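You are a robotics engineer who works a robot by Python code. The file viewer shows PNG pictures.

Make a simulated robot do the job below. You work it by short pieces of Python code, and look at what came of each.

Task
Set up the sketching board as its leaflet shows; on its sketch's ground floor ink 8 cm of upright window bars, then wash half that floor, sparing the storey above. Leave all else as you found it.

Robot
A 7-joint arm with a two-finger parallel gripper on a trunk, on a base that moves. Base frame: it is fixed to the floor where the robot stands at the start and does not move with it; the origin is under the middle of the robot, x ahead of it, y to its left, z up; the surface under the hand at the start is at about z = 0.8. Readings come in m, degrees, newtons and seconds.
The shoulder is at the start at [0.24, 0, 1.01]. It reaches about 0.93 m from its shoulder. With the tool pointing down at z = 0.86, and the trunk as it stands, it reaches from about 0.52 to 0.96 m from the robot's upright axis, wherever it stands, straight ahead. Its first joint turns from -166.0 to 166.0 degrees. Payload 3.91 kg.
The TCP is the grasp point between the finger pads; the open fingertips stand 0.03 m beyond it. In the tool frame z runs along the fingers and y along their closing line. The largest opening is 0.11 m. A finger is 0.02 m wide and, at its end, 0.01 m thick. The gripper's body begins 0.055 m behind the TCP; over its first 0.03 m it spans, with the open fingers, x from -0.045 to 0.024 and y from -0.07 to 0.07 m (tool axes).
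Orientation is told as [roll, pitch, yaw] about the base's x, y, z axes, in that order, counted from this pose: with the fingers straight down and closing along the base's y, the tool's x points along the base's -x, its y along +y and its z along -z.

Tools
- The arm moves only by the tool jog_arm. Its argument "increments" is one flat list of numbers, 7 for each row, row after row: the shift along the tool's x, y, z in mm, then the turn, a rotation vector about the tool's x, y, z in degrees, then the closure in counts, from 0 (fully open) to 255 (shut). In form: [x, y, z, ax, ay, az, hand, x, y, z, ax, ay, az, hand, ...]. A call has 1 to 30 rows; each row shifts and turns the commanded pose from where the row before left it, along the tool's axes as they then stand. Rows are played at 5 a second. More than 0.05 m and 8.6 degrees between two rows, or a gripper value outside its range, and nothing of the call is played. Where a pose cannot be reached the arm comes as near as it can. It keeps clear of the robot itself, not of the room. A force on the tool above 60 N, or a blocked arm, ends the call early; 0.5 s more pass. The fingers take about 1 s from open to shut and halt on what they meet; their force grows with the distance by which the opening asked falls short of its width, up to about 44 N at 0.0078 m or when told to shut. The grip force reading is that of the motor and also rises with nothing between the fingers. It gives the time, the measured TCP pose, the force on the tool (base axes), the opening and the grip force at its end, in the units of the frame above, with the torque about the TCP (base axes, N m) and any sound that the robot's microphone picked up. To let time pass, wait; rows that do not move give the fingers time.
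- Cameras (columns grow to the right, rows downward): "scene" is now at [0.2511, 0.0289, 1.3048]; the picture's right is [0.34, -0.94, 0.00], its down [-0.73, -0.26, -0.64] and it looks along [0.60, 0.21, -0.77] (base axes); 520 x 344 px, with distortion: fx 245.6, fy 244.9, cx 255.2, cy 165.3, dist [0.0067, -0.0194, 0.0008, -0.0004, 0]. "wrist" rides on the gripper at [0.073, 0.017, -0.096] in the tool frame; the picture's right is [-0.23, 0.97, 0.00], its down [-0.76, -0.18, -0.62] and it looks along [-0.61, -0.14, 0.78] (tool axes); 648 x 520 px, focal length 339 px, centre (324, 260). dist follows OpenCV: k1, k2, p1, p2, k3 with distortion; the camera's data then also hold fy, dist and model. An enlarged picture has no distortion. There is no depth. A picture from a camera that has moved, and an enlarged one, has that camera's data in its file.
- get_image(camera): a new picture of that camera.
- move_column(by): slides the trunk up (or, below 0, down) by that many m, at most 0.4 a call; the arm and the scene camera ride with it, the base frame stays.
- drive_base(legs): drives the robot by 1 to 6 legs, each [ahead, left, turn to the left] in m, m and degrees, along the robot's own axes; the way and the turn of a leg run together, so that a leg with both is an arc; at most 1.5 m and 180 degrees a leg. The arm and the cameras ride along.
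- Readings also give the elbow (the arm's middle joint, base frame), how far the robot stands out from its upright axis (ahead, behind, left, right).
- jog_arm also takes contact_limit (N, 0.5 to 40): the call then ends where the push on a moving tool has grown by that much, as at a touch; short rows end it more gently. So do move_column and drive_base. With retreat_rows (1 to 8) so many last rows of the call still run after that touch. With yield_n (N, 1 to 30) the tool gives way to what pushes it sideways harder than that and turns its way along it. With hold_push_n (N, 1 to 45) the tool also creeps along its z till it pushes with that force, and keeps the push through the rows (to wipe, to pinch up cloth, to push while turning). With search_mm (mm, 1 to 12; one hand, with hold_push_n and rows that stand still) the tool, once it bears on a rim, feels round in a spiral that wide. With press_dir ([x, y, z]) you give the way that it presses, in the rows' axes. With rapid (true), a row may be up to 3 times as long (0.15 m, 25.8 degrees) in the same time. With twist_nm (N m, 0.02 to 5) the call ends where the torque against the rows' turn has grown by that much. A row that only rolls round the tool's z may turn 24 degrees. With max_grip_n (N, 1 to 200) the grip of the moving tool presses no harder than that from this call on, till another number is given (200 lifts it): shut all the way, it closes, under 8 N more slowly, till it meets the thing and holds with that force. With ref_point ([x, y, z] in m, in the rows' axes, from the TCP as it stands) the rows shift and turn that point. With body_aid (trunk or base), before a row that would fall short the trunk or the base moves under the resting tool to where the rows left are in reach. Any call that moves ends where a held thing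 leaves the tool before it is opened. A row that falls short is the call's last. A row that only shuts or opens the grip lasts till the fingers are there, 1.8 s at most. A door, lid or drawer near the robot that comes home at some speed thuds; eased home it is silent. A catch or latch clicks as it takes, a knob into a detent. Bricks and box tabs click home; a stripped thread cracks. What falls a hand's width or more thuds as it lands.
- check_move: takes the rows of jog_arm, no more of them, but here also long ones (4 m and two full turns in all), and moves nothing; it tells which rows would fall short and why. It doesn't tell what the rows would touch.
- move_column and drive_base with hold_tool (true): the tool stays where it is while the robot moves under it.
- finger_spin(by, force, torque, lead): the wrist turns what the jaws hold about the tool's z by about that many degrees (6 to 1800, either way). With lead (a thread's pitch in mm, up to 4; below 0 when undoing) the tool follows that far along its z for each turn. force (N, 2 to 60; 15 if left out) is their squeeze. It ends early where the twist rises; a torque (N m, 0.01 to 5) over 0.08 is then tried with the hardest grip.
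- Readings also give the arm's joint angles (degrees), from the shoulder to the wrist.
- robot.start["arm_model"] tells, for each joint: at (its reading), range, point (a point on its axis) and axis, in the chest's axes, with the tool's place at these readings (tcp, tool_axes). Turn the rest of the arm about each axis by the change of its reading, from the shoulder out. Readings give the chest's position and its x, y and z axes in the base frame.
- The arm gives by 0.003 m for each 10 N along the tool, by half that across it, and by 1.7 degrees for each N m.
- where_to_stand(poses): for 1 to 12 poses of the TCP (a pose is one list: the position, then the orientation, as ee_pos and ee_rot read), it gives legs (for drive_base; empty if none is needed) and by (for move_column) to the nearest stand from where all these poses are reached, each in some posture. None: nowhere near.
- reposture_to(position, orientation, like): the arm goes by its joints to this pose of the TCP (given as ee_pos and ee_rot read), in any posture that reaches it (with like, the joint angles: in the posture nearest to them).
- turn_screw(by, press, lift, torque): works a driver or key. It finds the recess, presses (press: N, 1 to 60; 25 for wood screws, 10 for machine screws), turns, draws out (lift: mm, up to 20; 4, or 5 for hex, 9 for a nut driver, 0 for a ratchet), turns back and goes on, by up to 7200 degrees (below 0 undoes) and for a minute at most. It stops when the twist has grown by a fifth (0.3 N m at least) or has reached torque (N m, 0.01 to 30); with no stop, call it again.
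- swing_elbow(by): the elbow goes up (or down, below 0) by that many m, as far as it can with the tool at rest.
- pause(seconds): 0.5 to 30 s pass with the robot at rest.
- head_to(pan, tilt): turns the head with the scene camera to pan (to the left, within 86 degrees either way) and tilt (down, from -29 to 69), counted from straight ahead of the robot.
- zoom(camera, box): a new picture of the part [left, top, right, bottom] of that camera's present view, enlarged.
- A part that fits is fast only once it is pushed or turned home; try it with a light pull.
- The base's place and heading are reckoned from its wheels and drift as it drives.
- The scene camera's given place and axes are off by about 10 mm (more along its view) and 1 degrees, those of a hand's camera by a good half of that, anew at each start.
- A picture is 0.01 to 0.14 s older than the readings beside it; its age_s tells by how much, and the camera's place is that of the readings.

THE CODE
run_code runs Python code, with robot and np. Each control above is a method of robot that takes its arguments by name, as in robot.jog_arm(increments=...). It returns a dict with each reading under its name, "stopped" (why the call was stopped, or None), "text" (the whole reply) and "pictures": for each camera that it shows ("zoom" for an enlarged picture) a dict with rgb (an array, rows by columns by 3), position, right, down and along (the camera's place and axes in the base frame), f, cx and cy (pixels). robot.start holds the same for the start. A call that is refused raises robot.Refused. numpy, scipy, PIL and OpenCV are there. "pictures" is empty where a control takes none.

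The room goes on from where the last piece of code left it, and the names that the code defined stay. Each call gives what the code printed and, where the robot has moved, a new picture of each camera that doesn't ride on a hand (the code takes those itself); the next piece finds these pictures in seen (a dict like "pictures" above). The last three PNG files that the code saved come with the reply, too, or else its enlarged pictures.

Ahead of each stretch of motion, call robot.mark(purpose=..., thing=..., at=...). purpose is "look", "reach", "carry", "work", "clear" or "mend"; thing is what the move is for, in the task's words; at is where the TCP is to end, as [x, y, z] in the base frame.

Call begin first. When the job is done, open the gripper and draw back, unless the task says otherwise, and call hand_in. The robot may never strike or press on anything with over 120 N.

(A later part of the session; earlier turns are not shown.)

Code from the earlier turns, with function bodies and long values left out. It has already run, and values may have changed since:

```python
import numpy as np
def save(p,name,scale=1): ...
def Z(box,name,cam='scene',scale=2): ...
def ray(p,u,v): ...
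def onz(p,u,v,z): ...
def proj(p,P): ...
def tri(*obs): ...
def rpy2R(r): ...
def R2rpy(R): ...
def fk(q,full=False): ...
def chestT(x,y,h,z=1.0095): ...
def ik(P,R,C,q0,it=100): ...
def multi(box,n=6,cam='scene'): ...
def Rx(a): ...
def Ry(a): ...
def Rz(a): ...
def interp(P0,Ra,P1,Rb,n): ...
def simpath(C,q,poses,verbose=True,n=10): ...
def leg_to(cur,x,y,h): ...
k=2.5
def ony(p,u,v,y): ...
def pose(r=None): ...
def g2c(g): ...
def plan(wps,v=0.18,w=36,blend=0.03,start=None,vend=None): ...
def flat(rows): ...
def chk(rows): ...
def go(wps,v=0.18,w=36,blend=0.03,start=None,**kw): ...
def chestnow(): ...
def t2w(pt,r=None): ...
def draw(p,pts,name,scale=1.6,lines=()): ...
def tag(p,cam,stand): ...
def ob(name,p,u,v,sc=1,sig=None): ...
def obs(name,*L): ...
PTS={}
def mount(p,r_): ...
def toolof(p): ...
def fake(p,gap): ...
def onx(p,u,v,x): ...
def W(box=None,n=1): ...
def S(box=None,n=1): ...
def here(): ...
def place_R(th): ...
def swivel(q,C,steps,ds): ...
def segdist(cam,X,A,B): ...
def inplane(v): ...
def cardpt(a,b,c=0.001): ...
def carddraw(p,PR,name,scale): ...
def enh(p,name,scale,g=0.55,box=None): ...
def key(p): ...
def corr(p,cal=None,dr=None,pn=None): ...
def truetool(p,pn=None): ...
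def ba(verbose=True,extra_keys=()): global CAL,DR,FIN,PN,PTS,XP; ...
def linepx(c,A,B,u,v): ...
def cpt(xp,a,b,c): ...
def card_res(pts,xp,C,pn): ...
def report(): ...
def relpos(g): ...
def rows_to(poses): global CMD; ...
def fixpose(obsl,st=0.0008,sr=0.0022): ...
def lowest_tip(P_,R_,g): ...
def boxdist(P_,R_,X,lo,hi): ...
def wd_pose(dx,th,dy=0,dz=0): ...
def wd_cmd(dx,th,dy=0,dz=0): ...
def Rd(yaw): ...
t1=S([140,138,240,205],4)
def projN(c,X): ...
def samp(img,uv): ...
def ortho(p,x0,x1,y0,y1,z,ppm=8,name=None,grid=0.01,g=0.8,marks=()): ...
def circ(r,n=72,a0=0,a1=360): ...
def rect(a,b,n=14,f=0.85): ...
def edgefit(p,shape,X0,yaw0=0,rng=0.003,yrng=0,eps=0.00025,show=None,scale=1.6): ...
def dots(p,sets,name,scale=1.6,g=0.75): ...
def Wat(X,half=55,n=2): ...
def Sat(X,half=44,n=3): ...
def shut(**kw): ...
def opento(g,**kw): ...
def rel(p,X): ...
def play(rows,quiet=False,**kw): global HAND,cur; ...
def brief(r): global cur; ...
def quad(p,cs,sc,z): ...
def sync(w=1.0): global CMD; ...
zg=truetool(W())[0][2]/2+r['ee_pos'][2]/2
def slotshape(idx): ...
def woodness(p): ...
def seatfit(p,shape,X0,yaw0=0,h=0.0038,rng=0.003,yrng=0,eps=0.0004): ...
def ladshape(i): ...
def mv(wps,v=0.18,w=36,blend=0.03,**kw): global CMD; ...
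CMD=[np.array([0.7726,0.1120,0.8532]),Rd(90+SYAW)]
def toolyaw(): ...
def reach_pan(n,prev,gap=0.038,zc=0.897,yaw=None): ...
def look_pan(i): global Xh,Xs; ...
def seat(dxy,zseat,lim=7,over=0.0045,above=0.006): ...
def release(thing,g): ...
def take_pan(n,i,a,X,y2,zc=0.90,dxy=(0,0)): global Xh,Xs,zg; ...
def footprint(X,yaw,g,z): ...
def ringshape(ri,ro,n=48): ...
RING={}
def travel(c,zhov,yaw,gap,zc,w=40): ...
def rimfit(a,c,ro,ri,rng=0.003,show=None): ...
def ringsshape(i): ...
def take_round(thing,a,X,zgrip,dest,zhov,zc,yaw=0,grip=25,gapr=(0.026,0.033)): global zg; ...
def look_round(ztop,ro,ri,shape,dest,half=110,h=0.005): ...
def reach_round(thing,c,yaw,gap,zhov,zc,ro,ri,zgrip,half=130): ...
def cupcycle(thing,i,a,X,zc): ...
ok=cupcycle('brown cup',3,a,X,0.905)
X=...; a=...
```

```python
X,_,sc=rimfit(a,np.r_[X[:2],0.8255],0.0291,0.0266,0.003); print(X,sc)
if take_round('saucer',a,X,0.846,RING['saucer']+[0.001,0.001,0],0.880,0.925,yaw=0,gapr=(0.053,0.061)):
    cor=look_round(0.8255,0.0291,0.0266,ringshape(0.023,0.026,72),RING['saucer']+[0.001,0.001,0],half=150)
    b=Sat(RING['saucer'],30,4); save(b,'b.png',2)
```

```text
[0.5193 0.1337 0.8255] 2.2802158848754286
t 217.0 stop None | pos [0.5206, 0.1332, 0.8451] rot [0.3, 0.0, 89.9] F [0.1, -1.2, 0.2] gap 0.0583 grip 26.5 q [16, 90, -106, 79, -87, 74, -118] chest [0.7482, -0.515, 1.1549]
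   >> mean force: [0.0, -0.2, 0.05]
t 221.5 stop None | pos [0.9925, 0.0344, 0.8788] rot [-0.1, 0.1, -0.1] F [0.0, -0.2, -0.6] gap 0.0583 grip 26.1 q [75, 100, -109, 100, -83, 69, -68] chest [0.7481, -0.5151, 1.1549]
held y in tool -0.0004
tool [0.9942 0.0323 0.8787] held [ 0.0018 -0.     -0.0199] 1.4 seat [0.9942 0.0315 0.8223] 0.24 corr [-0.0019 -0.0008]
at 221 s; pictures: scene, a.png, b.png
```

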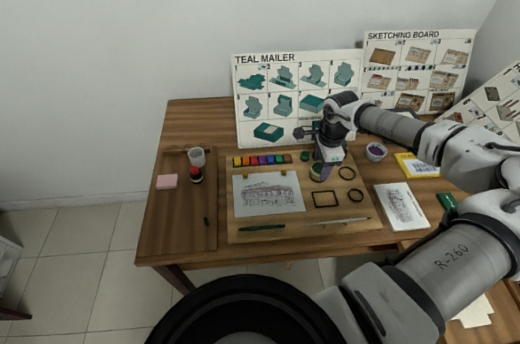

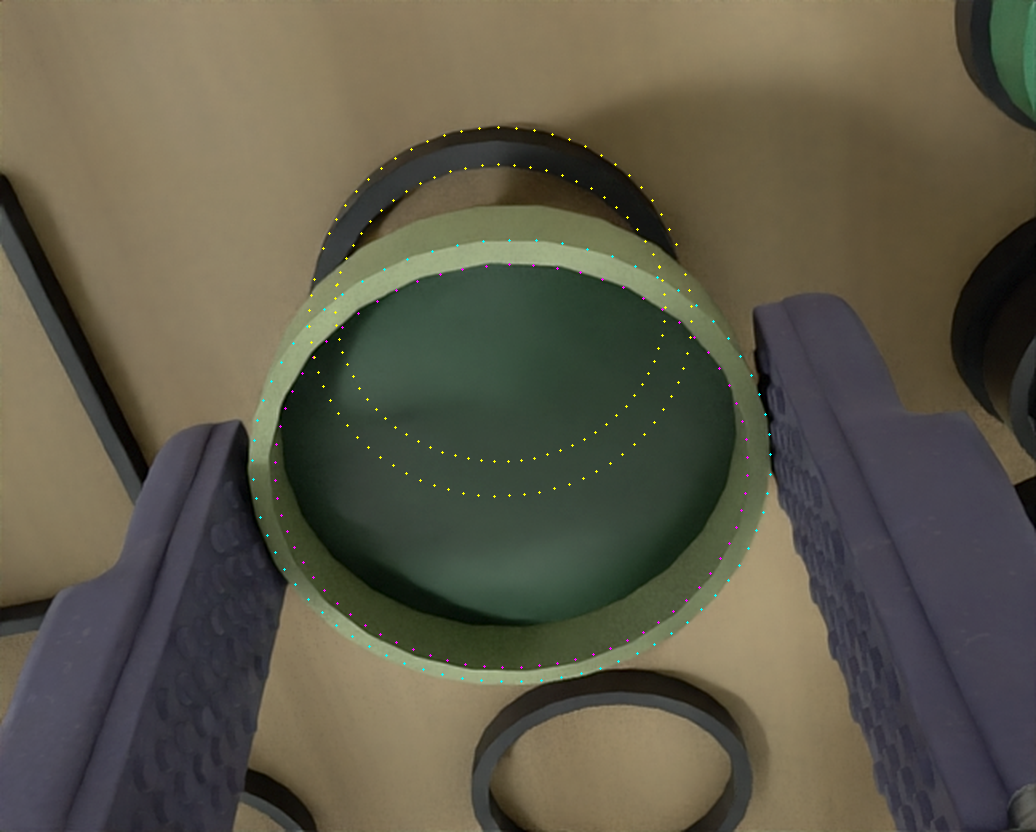

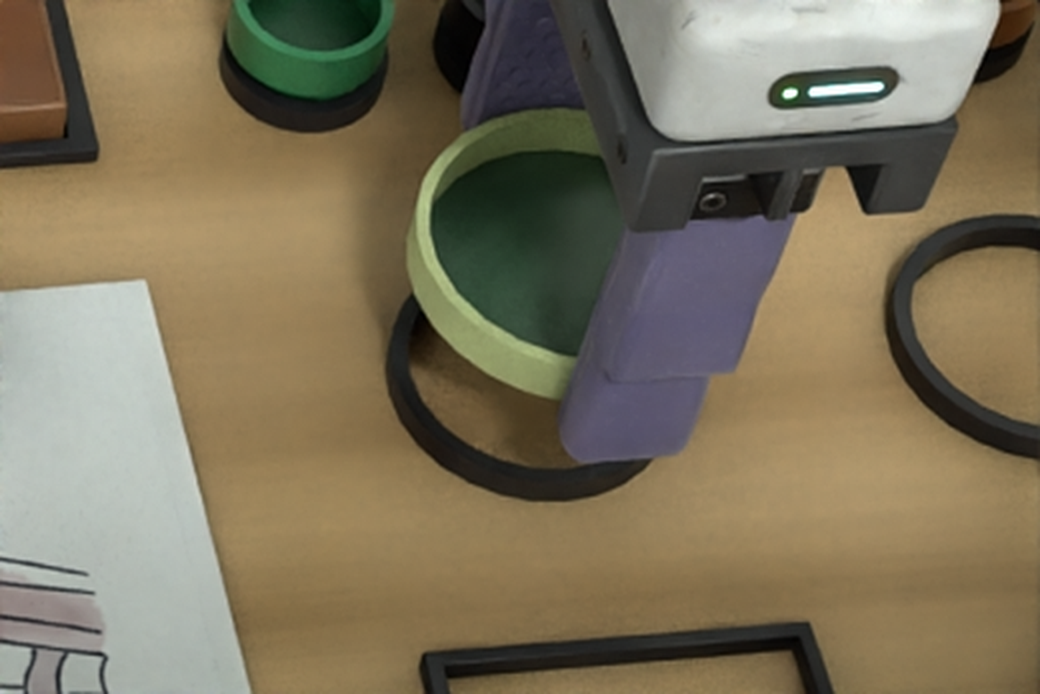

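```python
Pt=truetool(W())[0];zt_=(Pt[2]+cur['ee_pos'][2])/2+0.8255-zg
A,N=circ(0.0291,50,90,260);B,_=circ(0.0266,50,90,260)
X1,_,s1_=edgefit(b,(np.vstack([A,B]),np.vstack([N,N])),np.r_[Pt[:2],zt_],rng=0.004,eps=0.0004)
X2,_,s2_,_=seatfit(b,ringshape(0.023,0.026,72),RING['saucer'],h=0.005,rng=0.003);print(X1,X2,(X2-X1)[:2])
cs_=(X2-X1)[:2];cc=cor+np.clip(0.3*(cs_-cor),-0.0005,0.0005);print(cc)
r,ok=seat(cc+[0,0.0002],zg+0.0095,above=0.0075,lim=7);print('sank to',CMD[0][2]-zg)
```

```text
[0.9924 0.0328 0.8588] [0.9904 0.0316 0.8223] [-0.002  -0.0012]
[-0.0019 -0.0009]
t 224.0 stop stopped in row 10: the force on the tool changed by as much as was asked; the commanded pose now lies on the row's line, as far along as the tool got | pos [0.9906, 0.033, 0.8562] rot [0.0, 0.1, -0.1] F [0.0, -0.5, 1.8] gap 0.0583 grip 25.3 q [75, 98, -111, 100, -85, 68, -68] chest [0.7481, -0.5151, 1.1548]
   >> stopped in row 10: the force on the tool changed by as much as was asked; the commanded pose now lies on the row's line, as far along as the tool got
sank to 0.010428438265348228
at 224 s; pictures: scene
```

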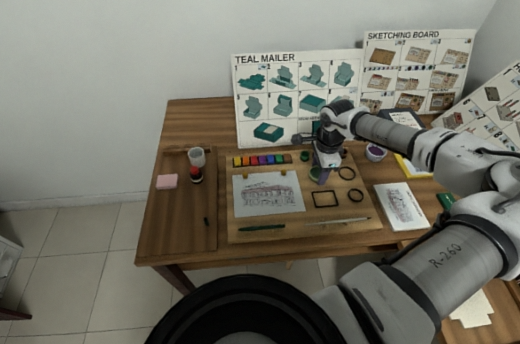

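```python
release('saucer',0.071)
c=np.array([0.527,0.0588,0.823]); robot.mark(purpose='reach',thing='sponge',at=[c[0],c[1],0.845])
travel(c,0.885,-0.2,0.057,0.92)
a=Wat(c,170)
for z in (0.822,0.823,0.824):
    for d in ((0.06,0.044),(0.06,0.045),(0.059,0.044)):
        print(z,d,edgefit(a,rect(*d,n=20),np.r_[c[:2],z],-0.2,rng=0.003,yrng=1))
SP=rect(0.0595,0.044,20)
X,y2,sc=edgefit(a,SP,c,-0.2,rng=0.003,yrng=1,show='a.png')
b=Sat(RING['saucer']+[0,-0.04,0],40,4); save(b,'b.png',2)
```

```text
t 229.1 stop None | pos [0.5247, 0.0584, 0.8849] rot [0.1, 0.1, -0.4] F [-0.3, -0.5, 0.3] gap 0.0566 grip 0.1 q [21, 99, -107, 98, -83, 72, -16] chest [0.7482, -0.515, 1.1549]
0.822 (0.06, 0.044) (array([0.5276, 0.0594, 0.822 ]), np.float64(-0.45), np.float64(1.833616636543045))
0.822 (0.06, 0.045) (array([0.5276, 0.0593, 0.822 ]), np.float64(-0.45), np.float64(1.6732481483796235))
0.822 (0.059, 0.044) (array([0.5284, 0.0594, 0.822 ]), np.float64(-0.45), np.float64(1.6052981354966747))
0.823 (0.06, 0.044) (array([0.5271, 0.0595, 0.823 ]), np.float64(-0.45), np.float64(2.011515910287557))
0.823 (0.06, 0.045) (array([0.5271, 0.0591, 0.823 ]), np.float64(-0.45), np.float64(1.5449040275453385))
0.823 (0.059, 0.044) (array([0.5277, 0.0595, 0.823 ]), np.float64(-0.45), np.float64(1.732157486838986))
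0.824 (0.06, 0.044) (array([0.5268, 0.0596, 0.824 ]), np.float64(-0.45), np.float64(1.9549809387222634))
0.824 (0.06, 0.045) (array([0.5268, 0.059 , 0.824 ]), np.float64(-0.45), np.float64(1.5015830136142516))
0.824 (0.059, 0.044) (array([0.5267, 0.0595, 0.824 ]), np.float64(-0.45), np.float64(1.8132802396113106))
at 229 s; pictures: scene, a.png, b.png
```

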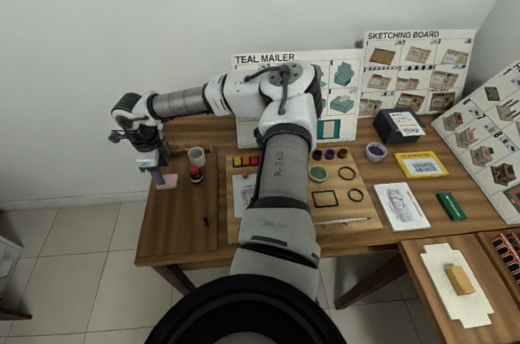

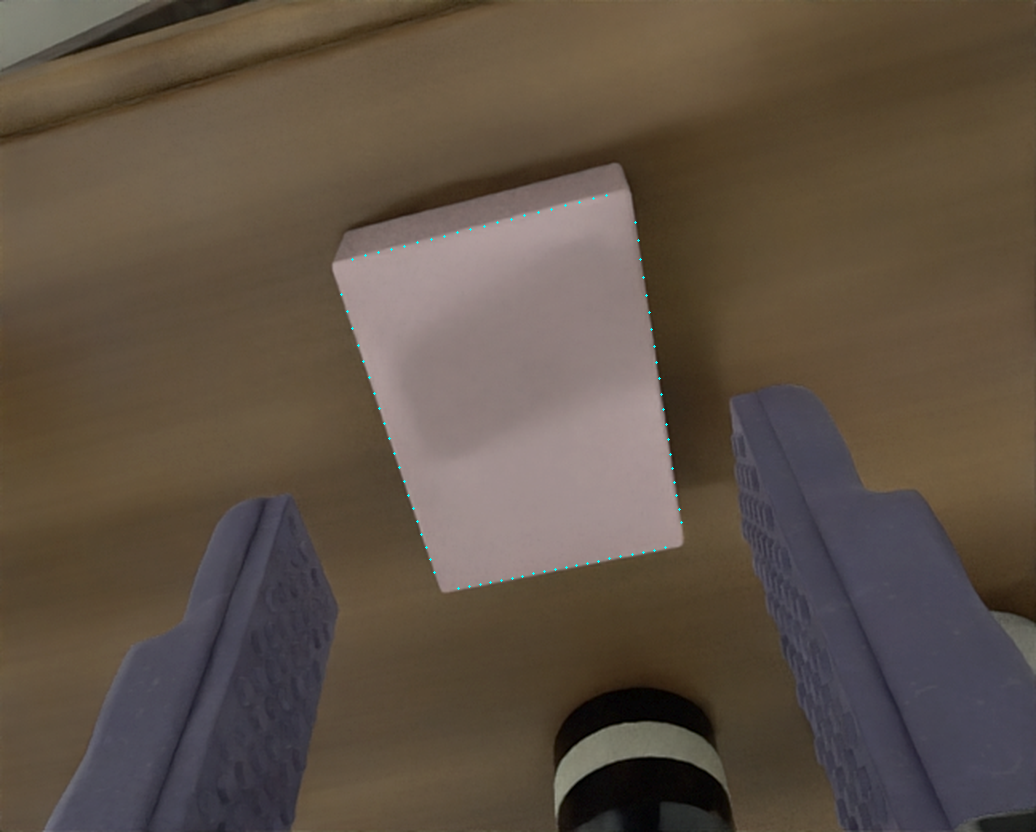

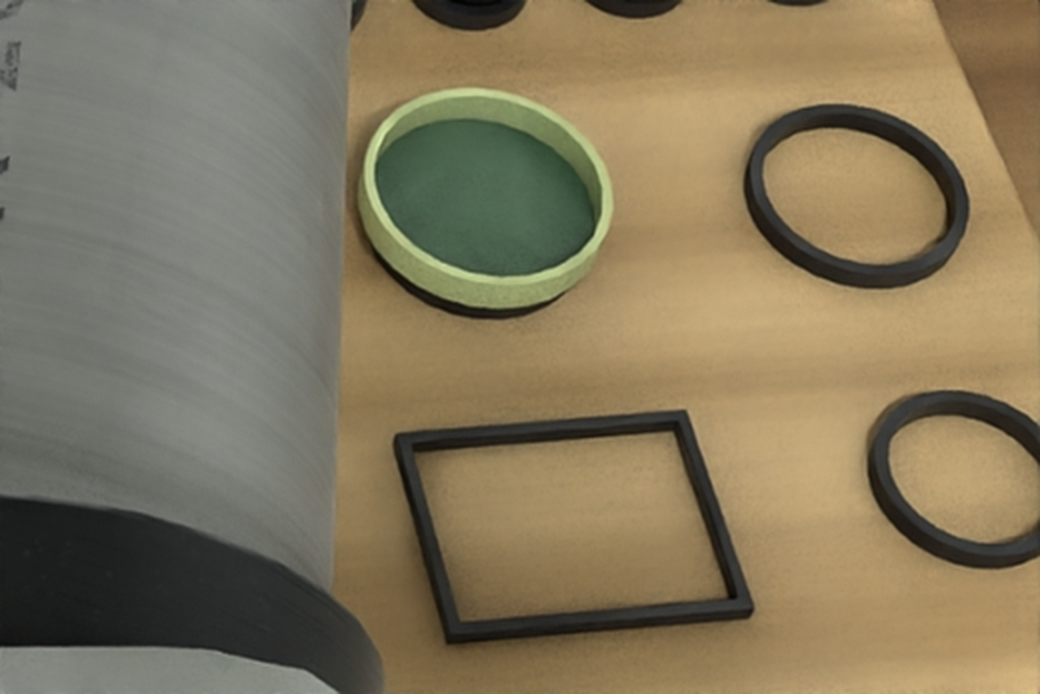

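```python
SP=rect(0.06,0.044,20);X,y2,sc=edgefit(a,SP,np.r_[c[:2],0.8235],-0.2,rng=0.003,yrng=1)
def frameshape(a_,b_,w=0.003):
    A,N=rect(a_,b_,20);B,_=rect(a_+2*w,b_+2*w,20);return np.vstack([A,B]),np.vstack([N,-N])
best=max([(*seatfit(b,frameshape(a_,b_),[0.9895,-0.0515,0.8213],-0.4,h=0.004)[:3],a_,b_) for a_,b_ in ((0.061,0.045),(0.062,0.046),(0.063,0.047))],key=lambda t:t[2]);print(best)
SQ=best[0]+[0.0015,0.0005,0];FR=frameshape(*best[3:])
if take_round('sponge',a,X,0.846,SQ,0.872,0.925,yaw=-0.45,gapr=(0.038,0.047)):
    a=Wat(t2w([0,0,0.03]),160,3);Pt,Rt=truetool(a);ty=R2rpy(Rt)[2]
    Xh,yh,sc=edgefit(a,SP,Pt+[0,0,0.8235-zg],ty,rng=0.002,yrng=1)
    Xs,ys,s2_,A=seatfit(a,FR,SQ,-0.45,h=0.004,yrng=1);print('tool',Pt,ty,'held',Xh-Pt,yh,'seat',Xs,ys,s2_,'corr',(Xs-Xh)[:2])
    dots(a,[SP[0]@Rz(yh).T+Xh,A],'a.png')
```

```text
(array([ 0.9895, -0.0516,  0.8213]), np.float64(-0.4), np.float64(0.3727428484638454), 0.062, 0.046)
t 231.8 stop None | pos [0.5273, 0.0584, 0.8458] rot [0.1, 0.1, -0.4] F [-0.1, -0.3, -0.8] gap 0.0429 grip 21.9 q [20, 96, -110, 96, -87, 69, -15] chest [0.7482, -0.515, 1.1549]
   >> mean force: [-0.03, -0.12, 0.1]
t 236.3 stop None | pos [0.9904, -0.0499, 0.8706] rot [0.1, 0.1, -0.4] F [0.5, -0.3, -1.5] gap 0.0429 grip 21.5 q [87, 103, -111, 115, -87, 66, -64] chest [0.7482, -0.515, 1.1549]
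tool [ 0.9901 -0.052   0.8698] -0.3918004693554679 held [ 0.0002  0.     -0.0228] -0.3918004693554679 seat [ 0.9909 -0.0517  0.8213] -0.45 0.2827678429911156 corr [0.0006 0.0003]
at 236 s; pictures: scene, a.png
```

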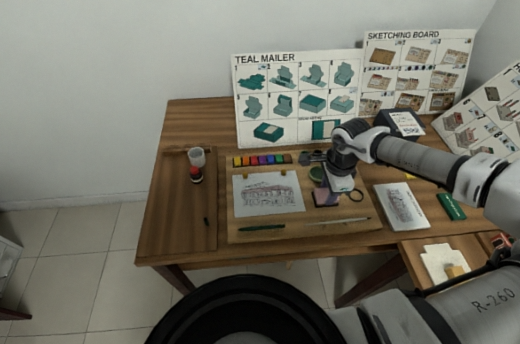

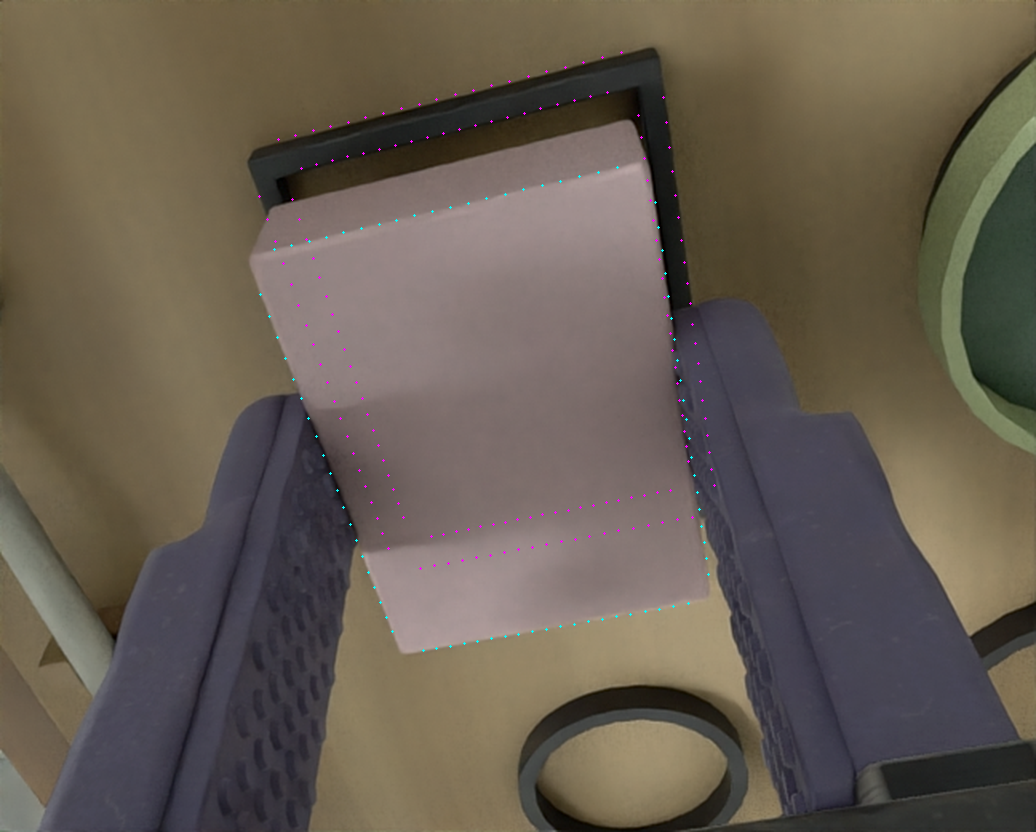

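```python
r,ok=seat((Xs-Xh)[:2],zg+0.0095,above=0.0075,lim=7);dz=CMD[0][2]-zg;print('sank to',dz)
if dz<0.0115:
    release('sponge',0.058)
    c=PTS['cuprim']+[0.001,0,0]; robot.mark(purpose='reach',thing='water cup',at=[c[0],c[1],0.862])
    P0=CMD[0]
    r=mv([(np.r_[P0[:2],0.90],),(np.r_[P0[:2],0.925]+[-0.03,0.01,0],),([c[0]+0.03,c[1]-0.012,0.93],Rd(90),g2c(0.066)),([c[0],c[1],0.912],None,None,0.07)],w=40);sync(0.6)
    a=Wat(c,170)
    for z in (0.856,0.858):
        for ro in (0.0245,0.025,0.0255,0.026):
            X1,_,s1_=rimfit(a,np.r_[c[:2],z],ro,ro-0.002,0.003);X2,_,s2_=rimfit(t1,np.r_[c[:2],z],ro,ro-0.002,0.003);print(z,ro,X1[:2],round(s1_,2),X2[:2],round(s2_,2))
    enh(a,'a.png',1.6,0.8)
```

```text
t 238.5 stop stopped in row 8: the force on the tool changed by as much as was asked; the commanded pose now lies on the row's line, as far along as the tool got | pos [0.9912, -0.0504, 0.8565] rot [0.2, 0.1, -0.4] F [-0.3, 0.6, 1.3] gap 0.0429 grip 21.1 q [86, 102, -113, 115, -88, 65, -64] chest [0.7482, -0.5151, 1.1548]
   >> stopped in row 8: the force on the tool changed by as much as was asked; the commanded pose now lies on the row's line, as far along as the tool got
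sank to 0.0095989488074808
t 243.3 stop None | pos [0.6178, 0.1317, 0.9113] rot [-0.1, 0.1, 90.0] F [1.2, 0.2, -0.3] gap 0.066 grip 0.1 q [30, 97, -102, 88, -83, 78, -123] chest [0.7482, -0.515, 1.1549]
0.856 0.0245 [0.6176 0.1331] 1.23 [0.6168 0.1337] 1.31
0.856 0.025 [0.6171 0.1336] 2.08 [0.6167 0.1337] 1.44
0.856 0.0255 [0.6173 0.1339] 1.41 [0.6163 0.1343] 1.23
0.856 0.026 [0.6161 0.1344] 1.4 [0.6179 0.1345] 1.22
0.858 0.0245 [0.6169 0.1325] 1.87 [0.6173 0.1319] 1.36
0.858 0.025 [0.6169 0.1327] 1.84 [0.6172 0.1319] 1.43
0.858 0.0255 [0.616  0.1334] 1.29 [0.6167 0.1324] 1.21
0.858 0.026 [0.6158 0.1332] 1.37 [0.6184 0.1326] 1.22
at 243 s; pictures: scene, a.png
```

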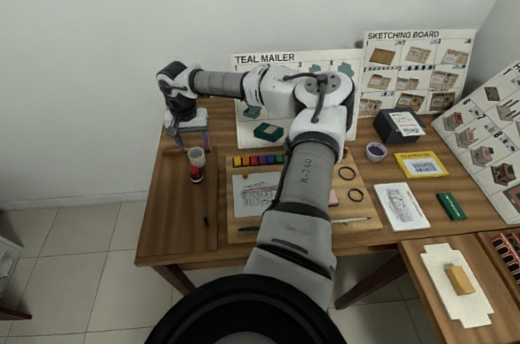

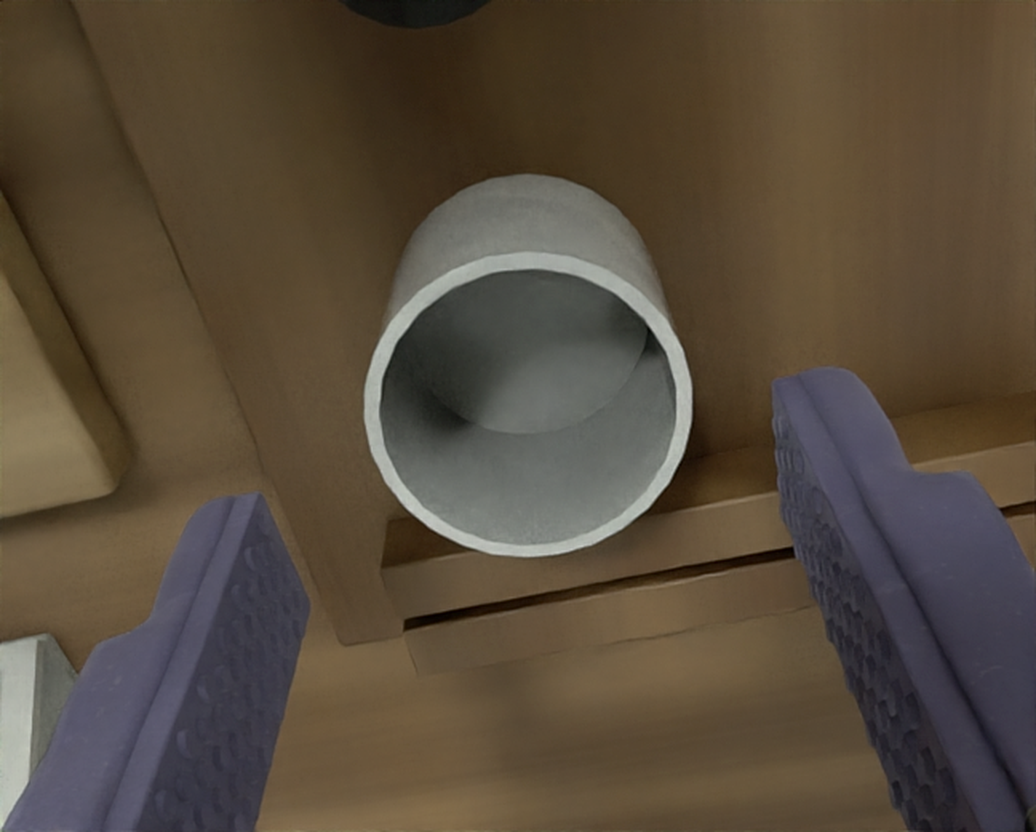

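```python
X,_,sc=rimfit(a,np.r_[c[:2],0.857],0.025,0.023,0.003)
dest=RING['water']+[0.0015,0.0005,0]
def scenecheck(ztop,ro,ri,shape,dest,a0=90,a1=260):
    b=Sat(dest+[0,0,0.025],36,4);Pt=truetool(W())[0];zt_=(Pt[2]+cur['ee_pos'][2])/2+ztop-zg
    A,N=circ(ro,50,a0,a1);B,_=circ(ri,50,a0,a1)
    X1,_,s1_=edgefit(b,(np.vstack([A,B]),np.vstack([N,N])),np.r_[Pt[:2],zt_],rng=0.005,eps=0.0004)
    X2,_,s2_,A2=seatfit(b,shape,dest-[0.002,0.001,0],h=0.005,rng=0.003);print('scene: held',X1,'seat',X2,'corr',(X2-X1)[:2])
    dots(b,[A+X1,A2],'b.png',2);return (X2-X1)[:2]
if take_round('water cup',a,X,0.862,dest,0.892,0.94,yaw=90,gapr=(0.045,0.053)):
    cor=look_round(0.857,0.025,0.023,ringshape(0.0225,0.0255,72),dest,half=170)
    cs_=scenecheck(0.857,0.025,0.023,ringshape(0.0225,0.0255,72),dest,200,340)
```

```text
t 246.2 stop None | pos [0.6182, 0.133, 0.8622] rot [-0.1, 0.0, 90.0] F [-0.3, -0.5, 0.3] gap 0.05 grip 25.9 q [29, 93, -106, 87, -86, 74, -122] chest [0.7482, -0.515, 1.1549]
   >> mean force: [0.09, -0.16, -0.04]
t 250.7 stop None | pos [1.0851, 0.0322, 0.8914] rot [-0.1, 0.0, 90.0] F [0.4, -0.7, -1.3] gap 0.05 grip 25.0 q [80, 94, -103, 89, -86, 77, -172] chest [0.7473, -0.5154, 1.1587]
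held y in tool -0.0001
tool [1.0856 0.034  0.8918] held [ 0.      0.0008 -0.0055] 2.12 seat [1.0847 0.0339 0.8223] 0.34 corr [-0.0009 -0.0009]
scene: held [1.0845 0.0321 0.8861] seat [1.0829 0.0307 0.8223] corr [-0.0017 -0.0014]
at 251 s; pictures: scene, a.png, b.png
```

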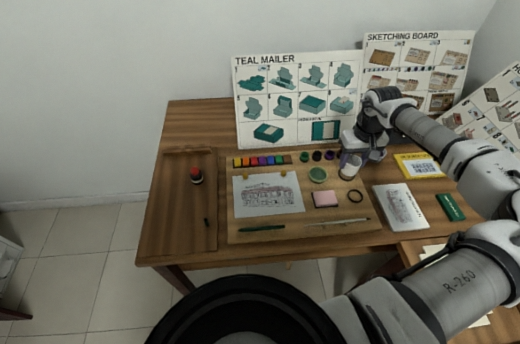

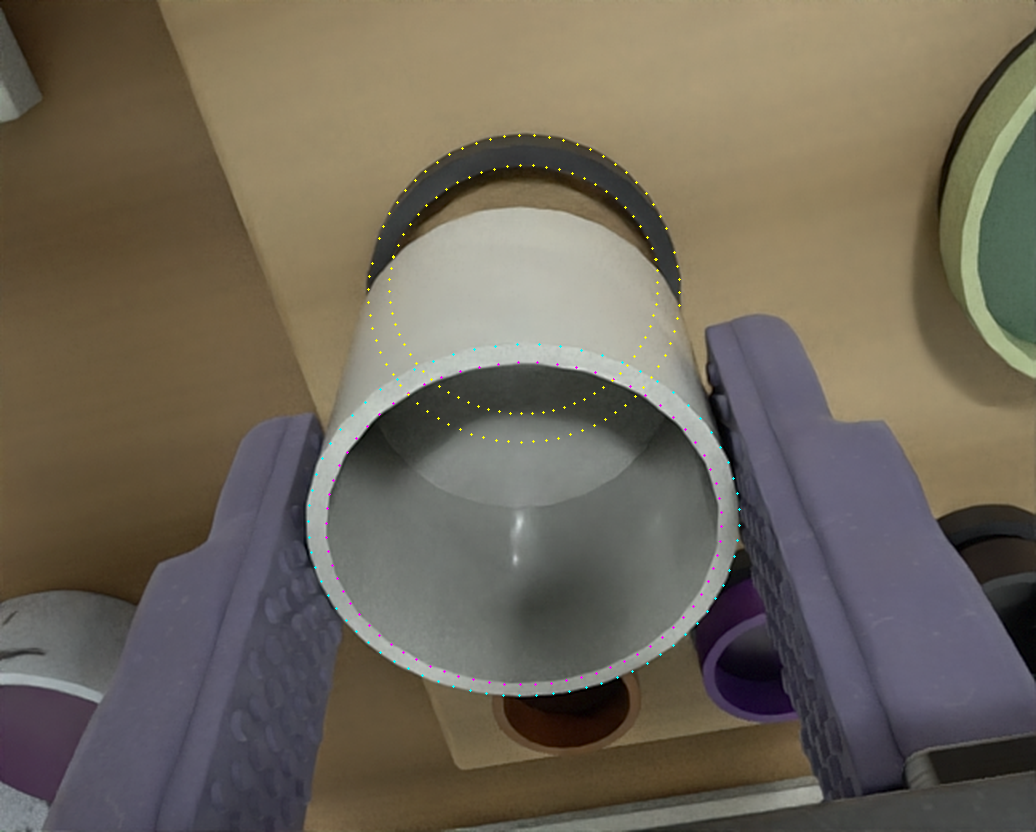

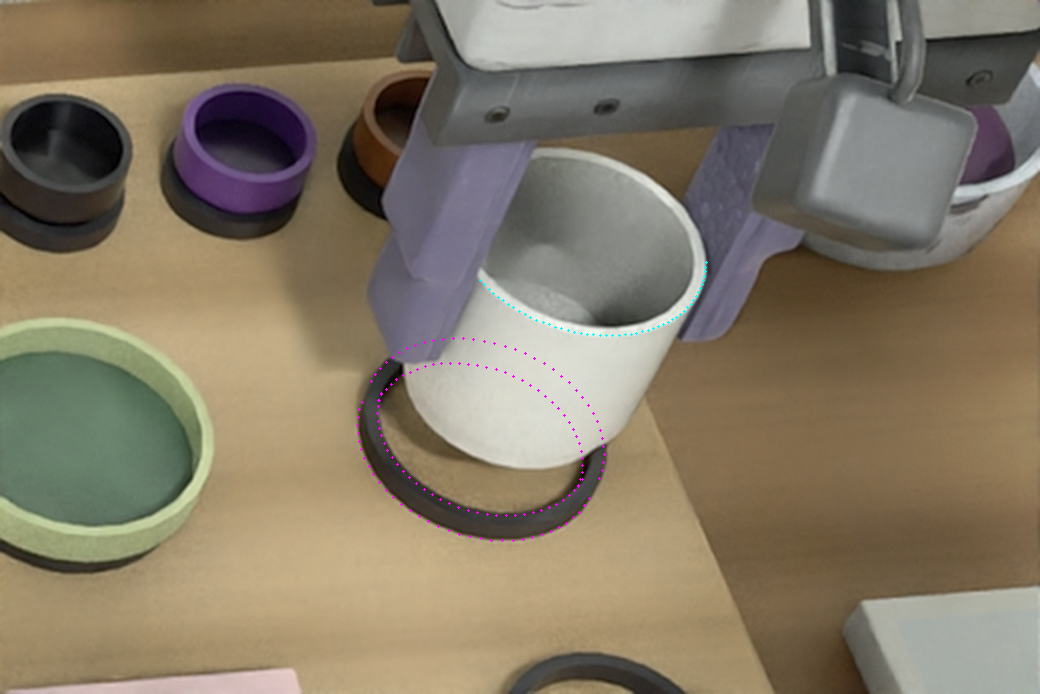

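```python
r,ok=seat(0.7*cor+0.3*cs_,zg+0.0095,above=0.0075,lim=7);dz=CMD[0][2]-zg;print('sank to',dz)
if dz<0.0118:
    release('water cup',0.064)
    c=PTS['redcap']+[0.0005,0.0005,0]; robot.mark(purpose='reach',thing='ink bottle',at=[c[0],c[1],0.856])
    P0=CMD[0]
    r=mv([(np.r_[P0[:2],0.912],),(np.r_[P0[:2],0.93]+[-0.03,0,0],),([c[0]+0.03,c[1],0.93],Rd(0),g2c(0.056)),([c[0],c[1],0.912],None,None,0.07)],w=40);sync(0.6)
    a=Wat(c-[0,0,0.015],140)
    for z in (0.863,0.865):
        for ro in (0.011,0.0115,0.012):
            X1,_,s1_=edgefit(a,circ(ro),np.r_[c[:2],z]);X2,_,s2_=edgefit(t1,circ(ro),np.r_[c[:2],z]);print(z,ro,X1[:2],round(s1_,2),X2[:2],round(s2_,2))
    enh(a,'a.png',1.6,0.7)
```

```text
t 253.0 stop stopped in row 9: the force on the tool changed by as much as was asked; the commanded pose now lies on the row's line, as far along as the tool got | pos [1.0831, 0.0324, 0.8738] rot [-0.1, 0.0, 90.0] F [-0.5, -0.7, 0.5] gap 0.05 grip 24.9 q [80, 92, -104, 88, -87, 76, -172] chest [0.7472, -0.5156, 1.1585]
   >> stopped in row 9: the force on the tool changed by as much as was asked; the commanded pose now lies on the row's line, as far along as the tool got
sank to 0.010865463148633792
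t 257.8 stop None | pos [0.6183, 0.062, 0.9126] rot [0.1, -0.2, 0.1] F [0.5, 0.6, 0.0] gap 0.0571 grip 0.1 q [35, 100, -104, 104, -84, 74, -23] chest [0.7473, -0.5154, 1.1586]
0.863 0.011 [0.6168 0.0631] 1.13 [0.6168 0.0633] 0.94
0.863 0.0115 [0.6172 0.0634] 1.48 [0.6165 0.0635] 1.07
0.863 0.012 [0.6178 0.0635] 0.99 [0.6164 0.0636] 0.98
0.865 0.011 [0.616  0.0636] 1.28 [0.6172 0.0617] 0.96
0.865 0.0115 [0.6163 0.0636] 1.37 [0.617  0.0619] 1.08
0.865 0.012 [0.6154 0.0644] 0.97 [0.6168 0.062 ] 0.96
at 258 s; pictures: scene, a.png
```

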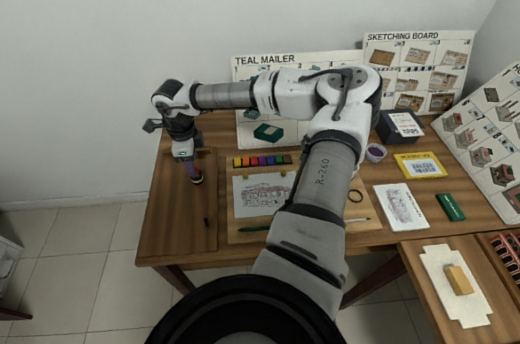

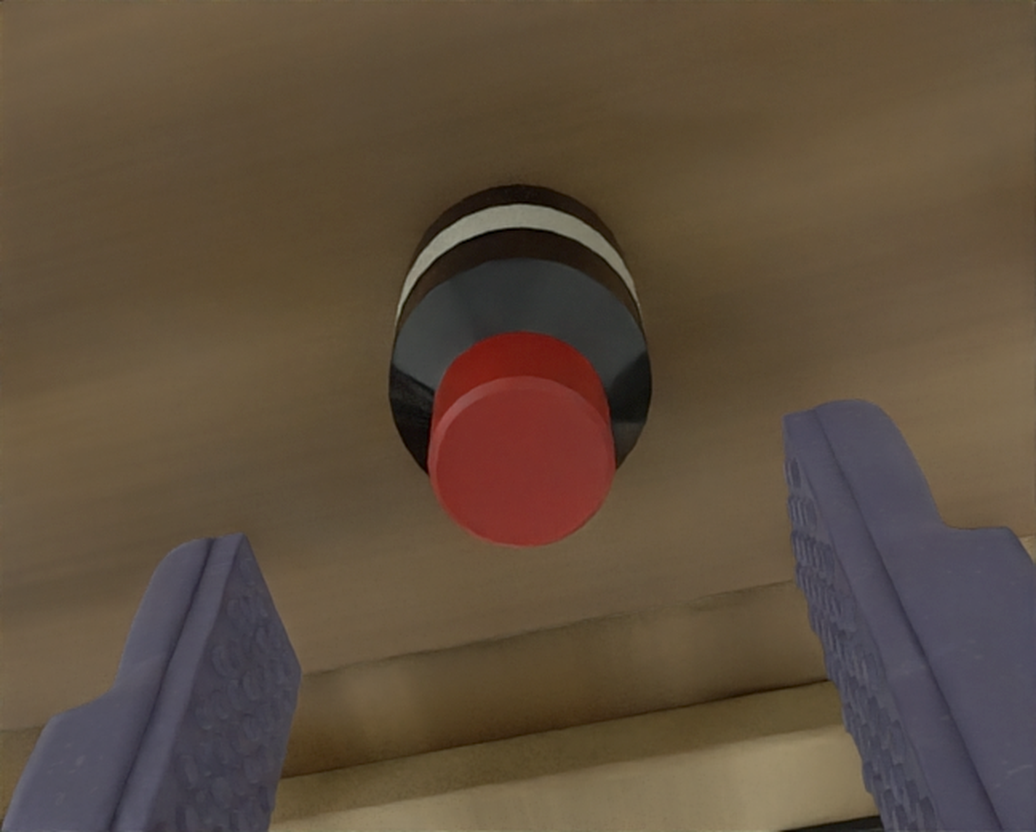

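```python
X,_,sc=edgefit(a,circ(0.0115),np.r_[c[:2],0.863])
for rb in (0.017,0.0175,0.018,0.0185,0.019): print(rb,edgefit(a,circ(rb,50,100,260),np.r_[X[:2],0.808],rng=0.002)[::2])
dest=RING['bottle']+[0.0008,0.0003,0]
if take_round('ink bottle',a,X,0.852,dest,0.880,0.915,yaw=0,gapr=(0.031,0.042)):
    a=Wat(t2w([0,0,0.03]),150,3);Pt,Rt=truetool(a)
    Xh,_,sc=edgefit(a,circ(0.0115),Pt+[0,0,0.863-zg],rng=0.002)
    rb=cur['finger_gap']/2+0.0005
    Xb,_,sb=edgefit(a,circ(rb,50,110,250),Pt+[0,0,0.808-zg],rng=0.002)
    Xs,_,s2_,A=seatfit(a,ringshape(0.0185,0.0215,72),dest,h=0.005)
    print('tool',Pt,'cap',Xh-Pt,'foot',Xb-Pt,sb,'seat',Xs,s2_,'corr',(Xs-Xh)[:2],(Xs-Xb)[:2])
    dots(a,[circ(0.0115)[0]+Xh,circ(rb,50,110,250)[0]+Xb,A],'a.png')
```

```text
0.017 (array([0.6187, 0.0625, 0.808 ]), np.float64(1.9845078824608917))
0.0175 (array([0.6193, 0.0625, 0.808 ]), np.float64(2.078401911903539))
0.018 (array([0.6172, 0.0634, 0.808 ]), np.float64(1.6916293107866043))
0.0185 (array([0.6177, 0.0633, 0.808 ]), np.float64(1.5940041446933961))
0.019 (array([0.6183, 0.0634, 0.808 ]), np.float64(1.4201929339502837))
t 261.3 stop None | pos [0.6165, 0.0644, 0.8531] rot [0.1, -0.1, 0.2] F [-0.4, 1.2, -0.2] gap 0.0348 grip 22.0 q [33, 95, -109, 102, -89, 70, -22] chest [0.7473, -0.5154, 1.1586]
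   >> mean force: [0.19, 0.24, -0.19]
t 265.4 stop None | pos [1.0848, -0.0497, 0.8782] rot [0.1, -0.1, 0.1] F [0.3, -0.1, -0.7] gap 0.0348 grip 21.9 q [91, 99, -109, 103, -85, 70, -81] chest [0.7473, -0.5154, 1.1591]
tool [ 1.0855 -0.0493  0.8799] cap [ 0.0013 -0.0001  0.0108] foot [ 0.0007 -0.0001 -0.0442] 1.963189605365877 seat [ 1.0863 -0.0476  0.8223] 0.35143418025412343 corr [-0.0005  0.0019] [0.0001 0.0019]
at 265 s; pictures: scene, a.png
```

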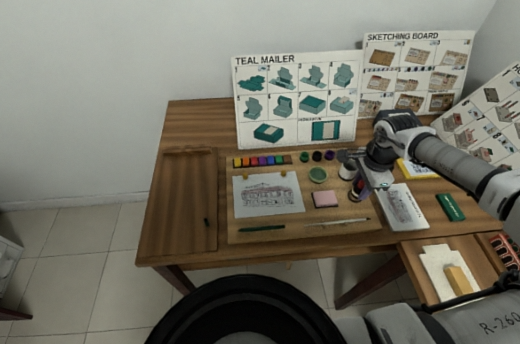

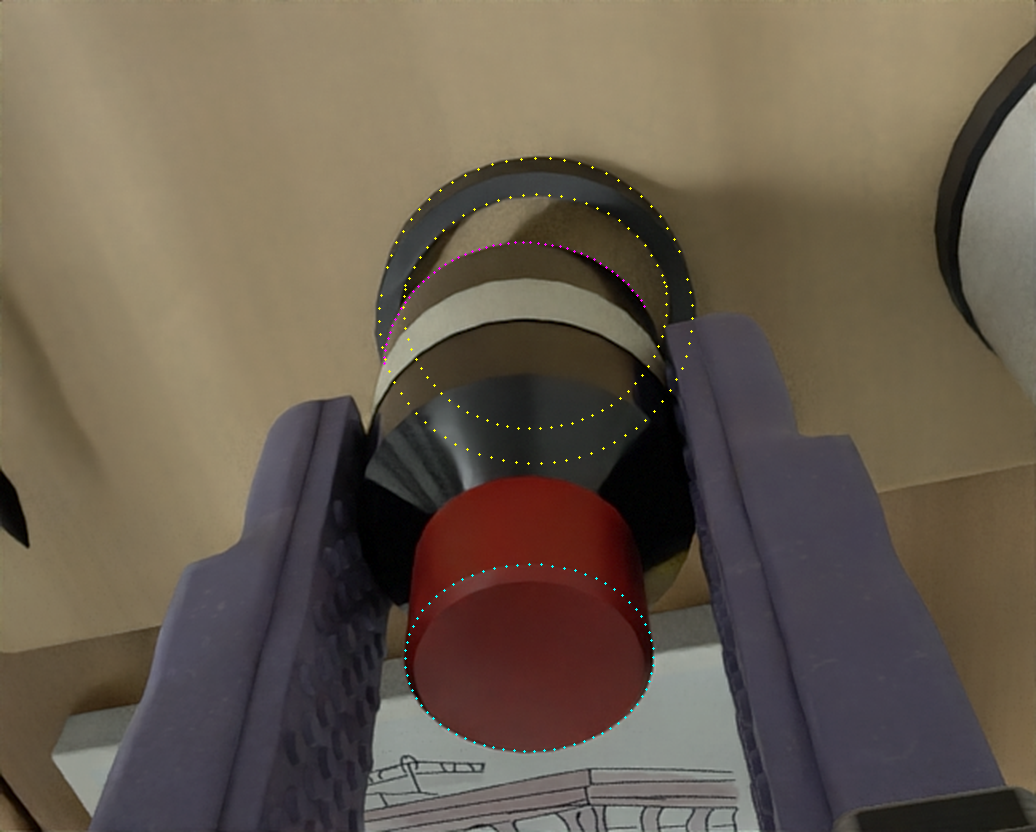

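```python
r,ok=seat((Xs-(Xh+Xb)/2)[:2],zg+0.0095,above=0.0075,lim=7);dz=CMD[0][2]-zg;print('sank to',dz)
k1=S([228,168,308,221],8); k2=S([232,180,276,209],10); k3=S([264,178,308,207],10)
pp=S([230,205,310,250],6); bb=S([296,200,376,245],6)
_=ortho(k1,0.72,0.935,-0.09,0.07,0.8193,6,'a.png',g=1.0)
save(pp,'b.png',2.5); save(S([200,120,420,260],2),'c.png',2.5)
```

```text
t 267.8 stop stopped in row 9: the force on the tool changed by as much as was asked; the commanded pose now lies on the row's line, as far along as the tool got | pos [1.0848, -0.0463, 0.8638] rot [0.1, -0.2, 0.2] F [0.4, 0.0, 0.0] gap 0.0348 grip 21.1 q [90, 98, -110, 102, -86, 68, -80] chest [0.7472, -0.5155, 1.1591]
   >> stopped in row 9: the force on the tool changed by as much as was asked; the commanded pose now lies on the row's line, as far along as the tool got
sank to 0.010477501329512307
at 268 s; pictures: scene, a.png, b.png, c.png
```

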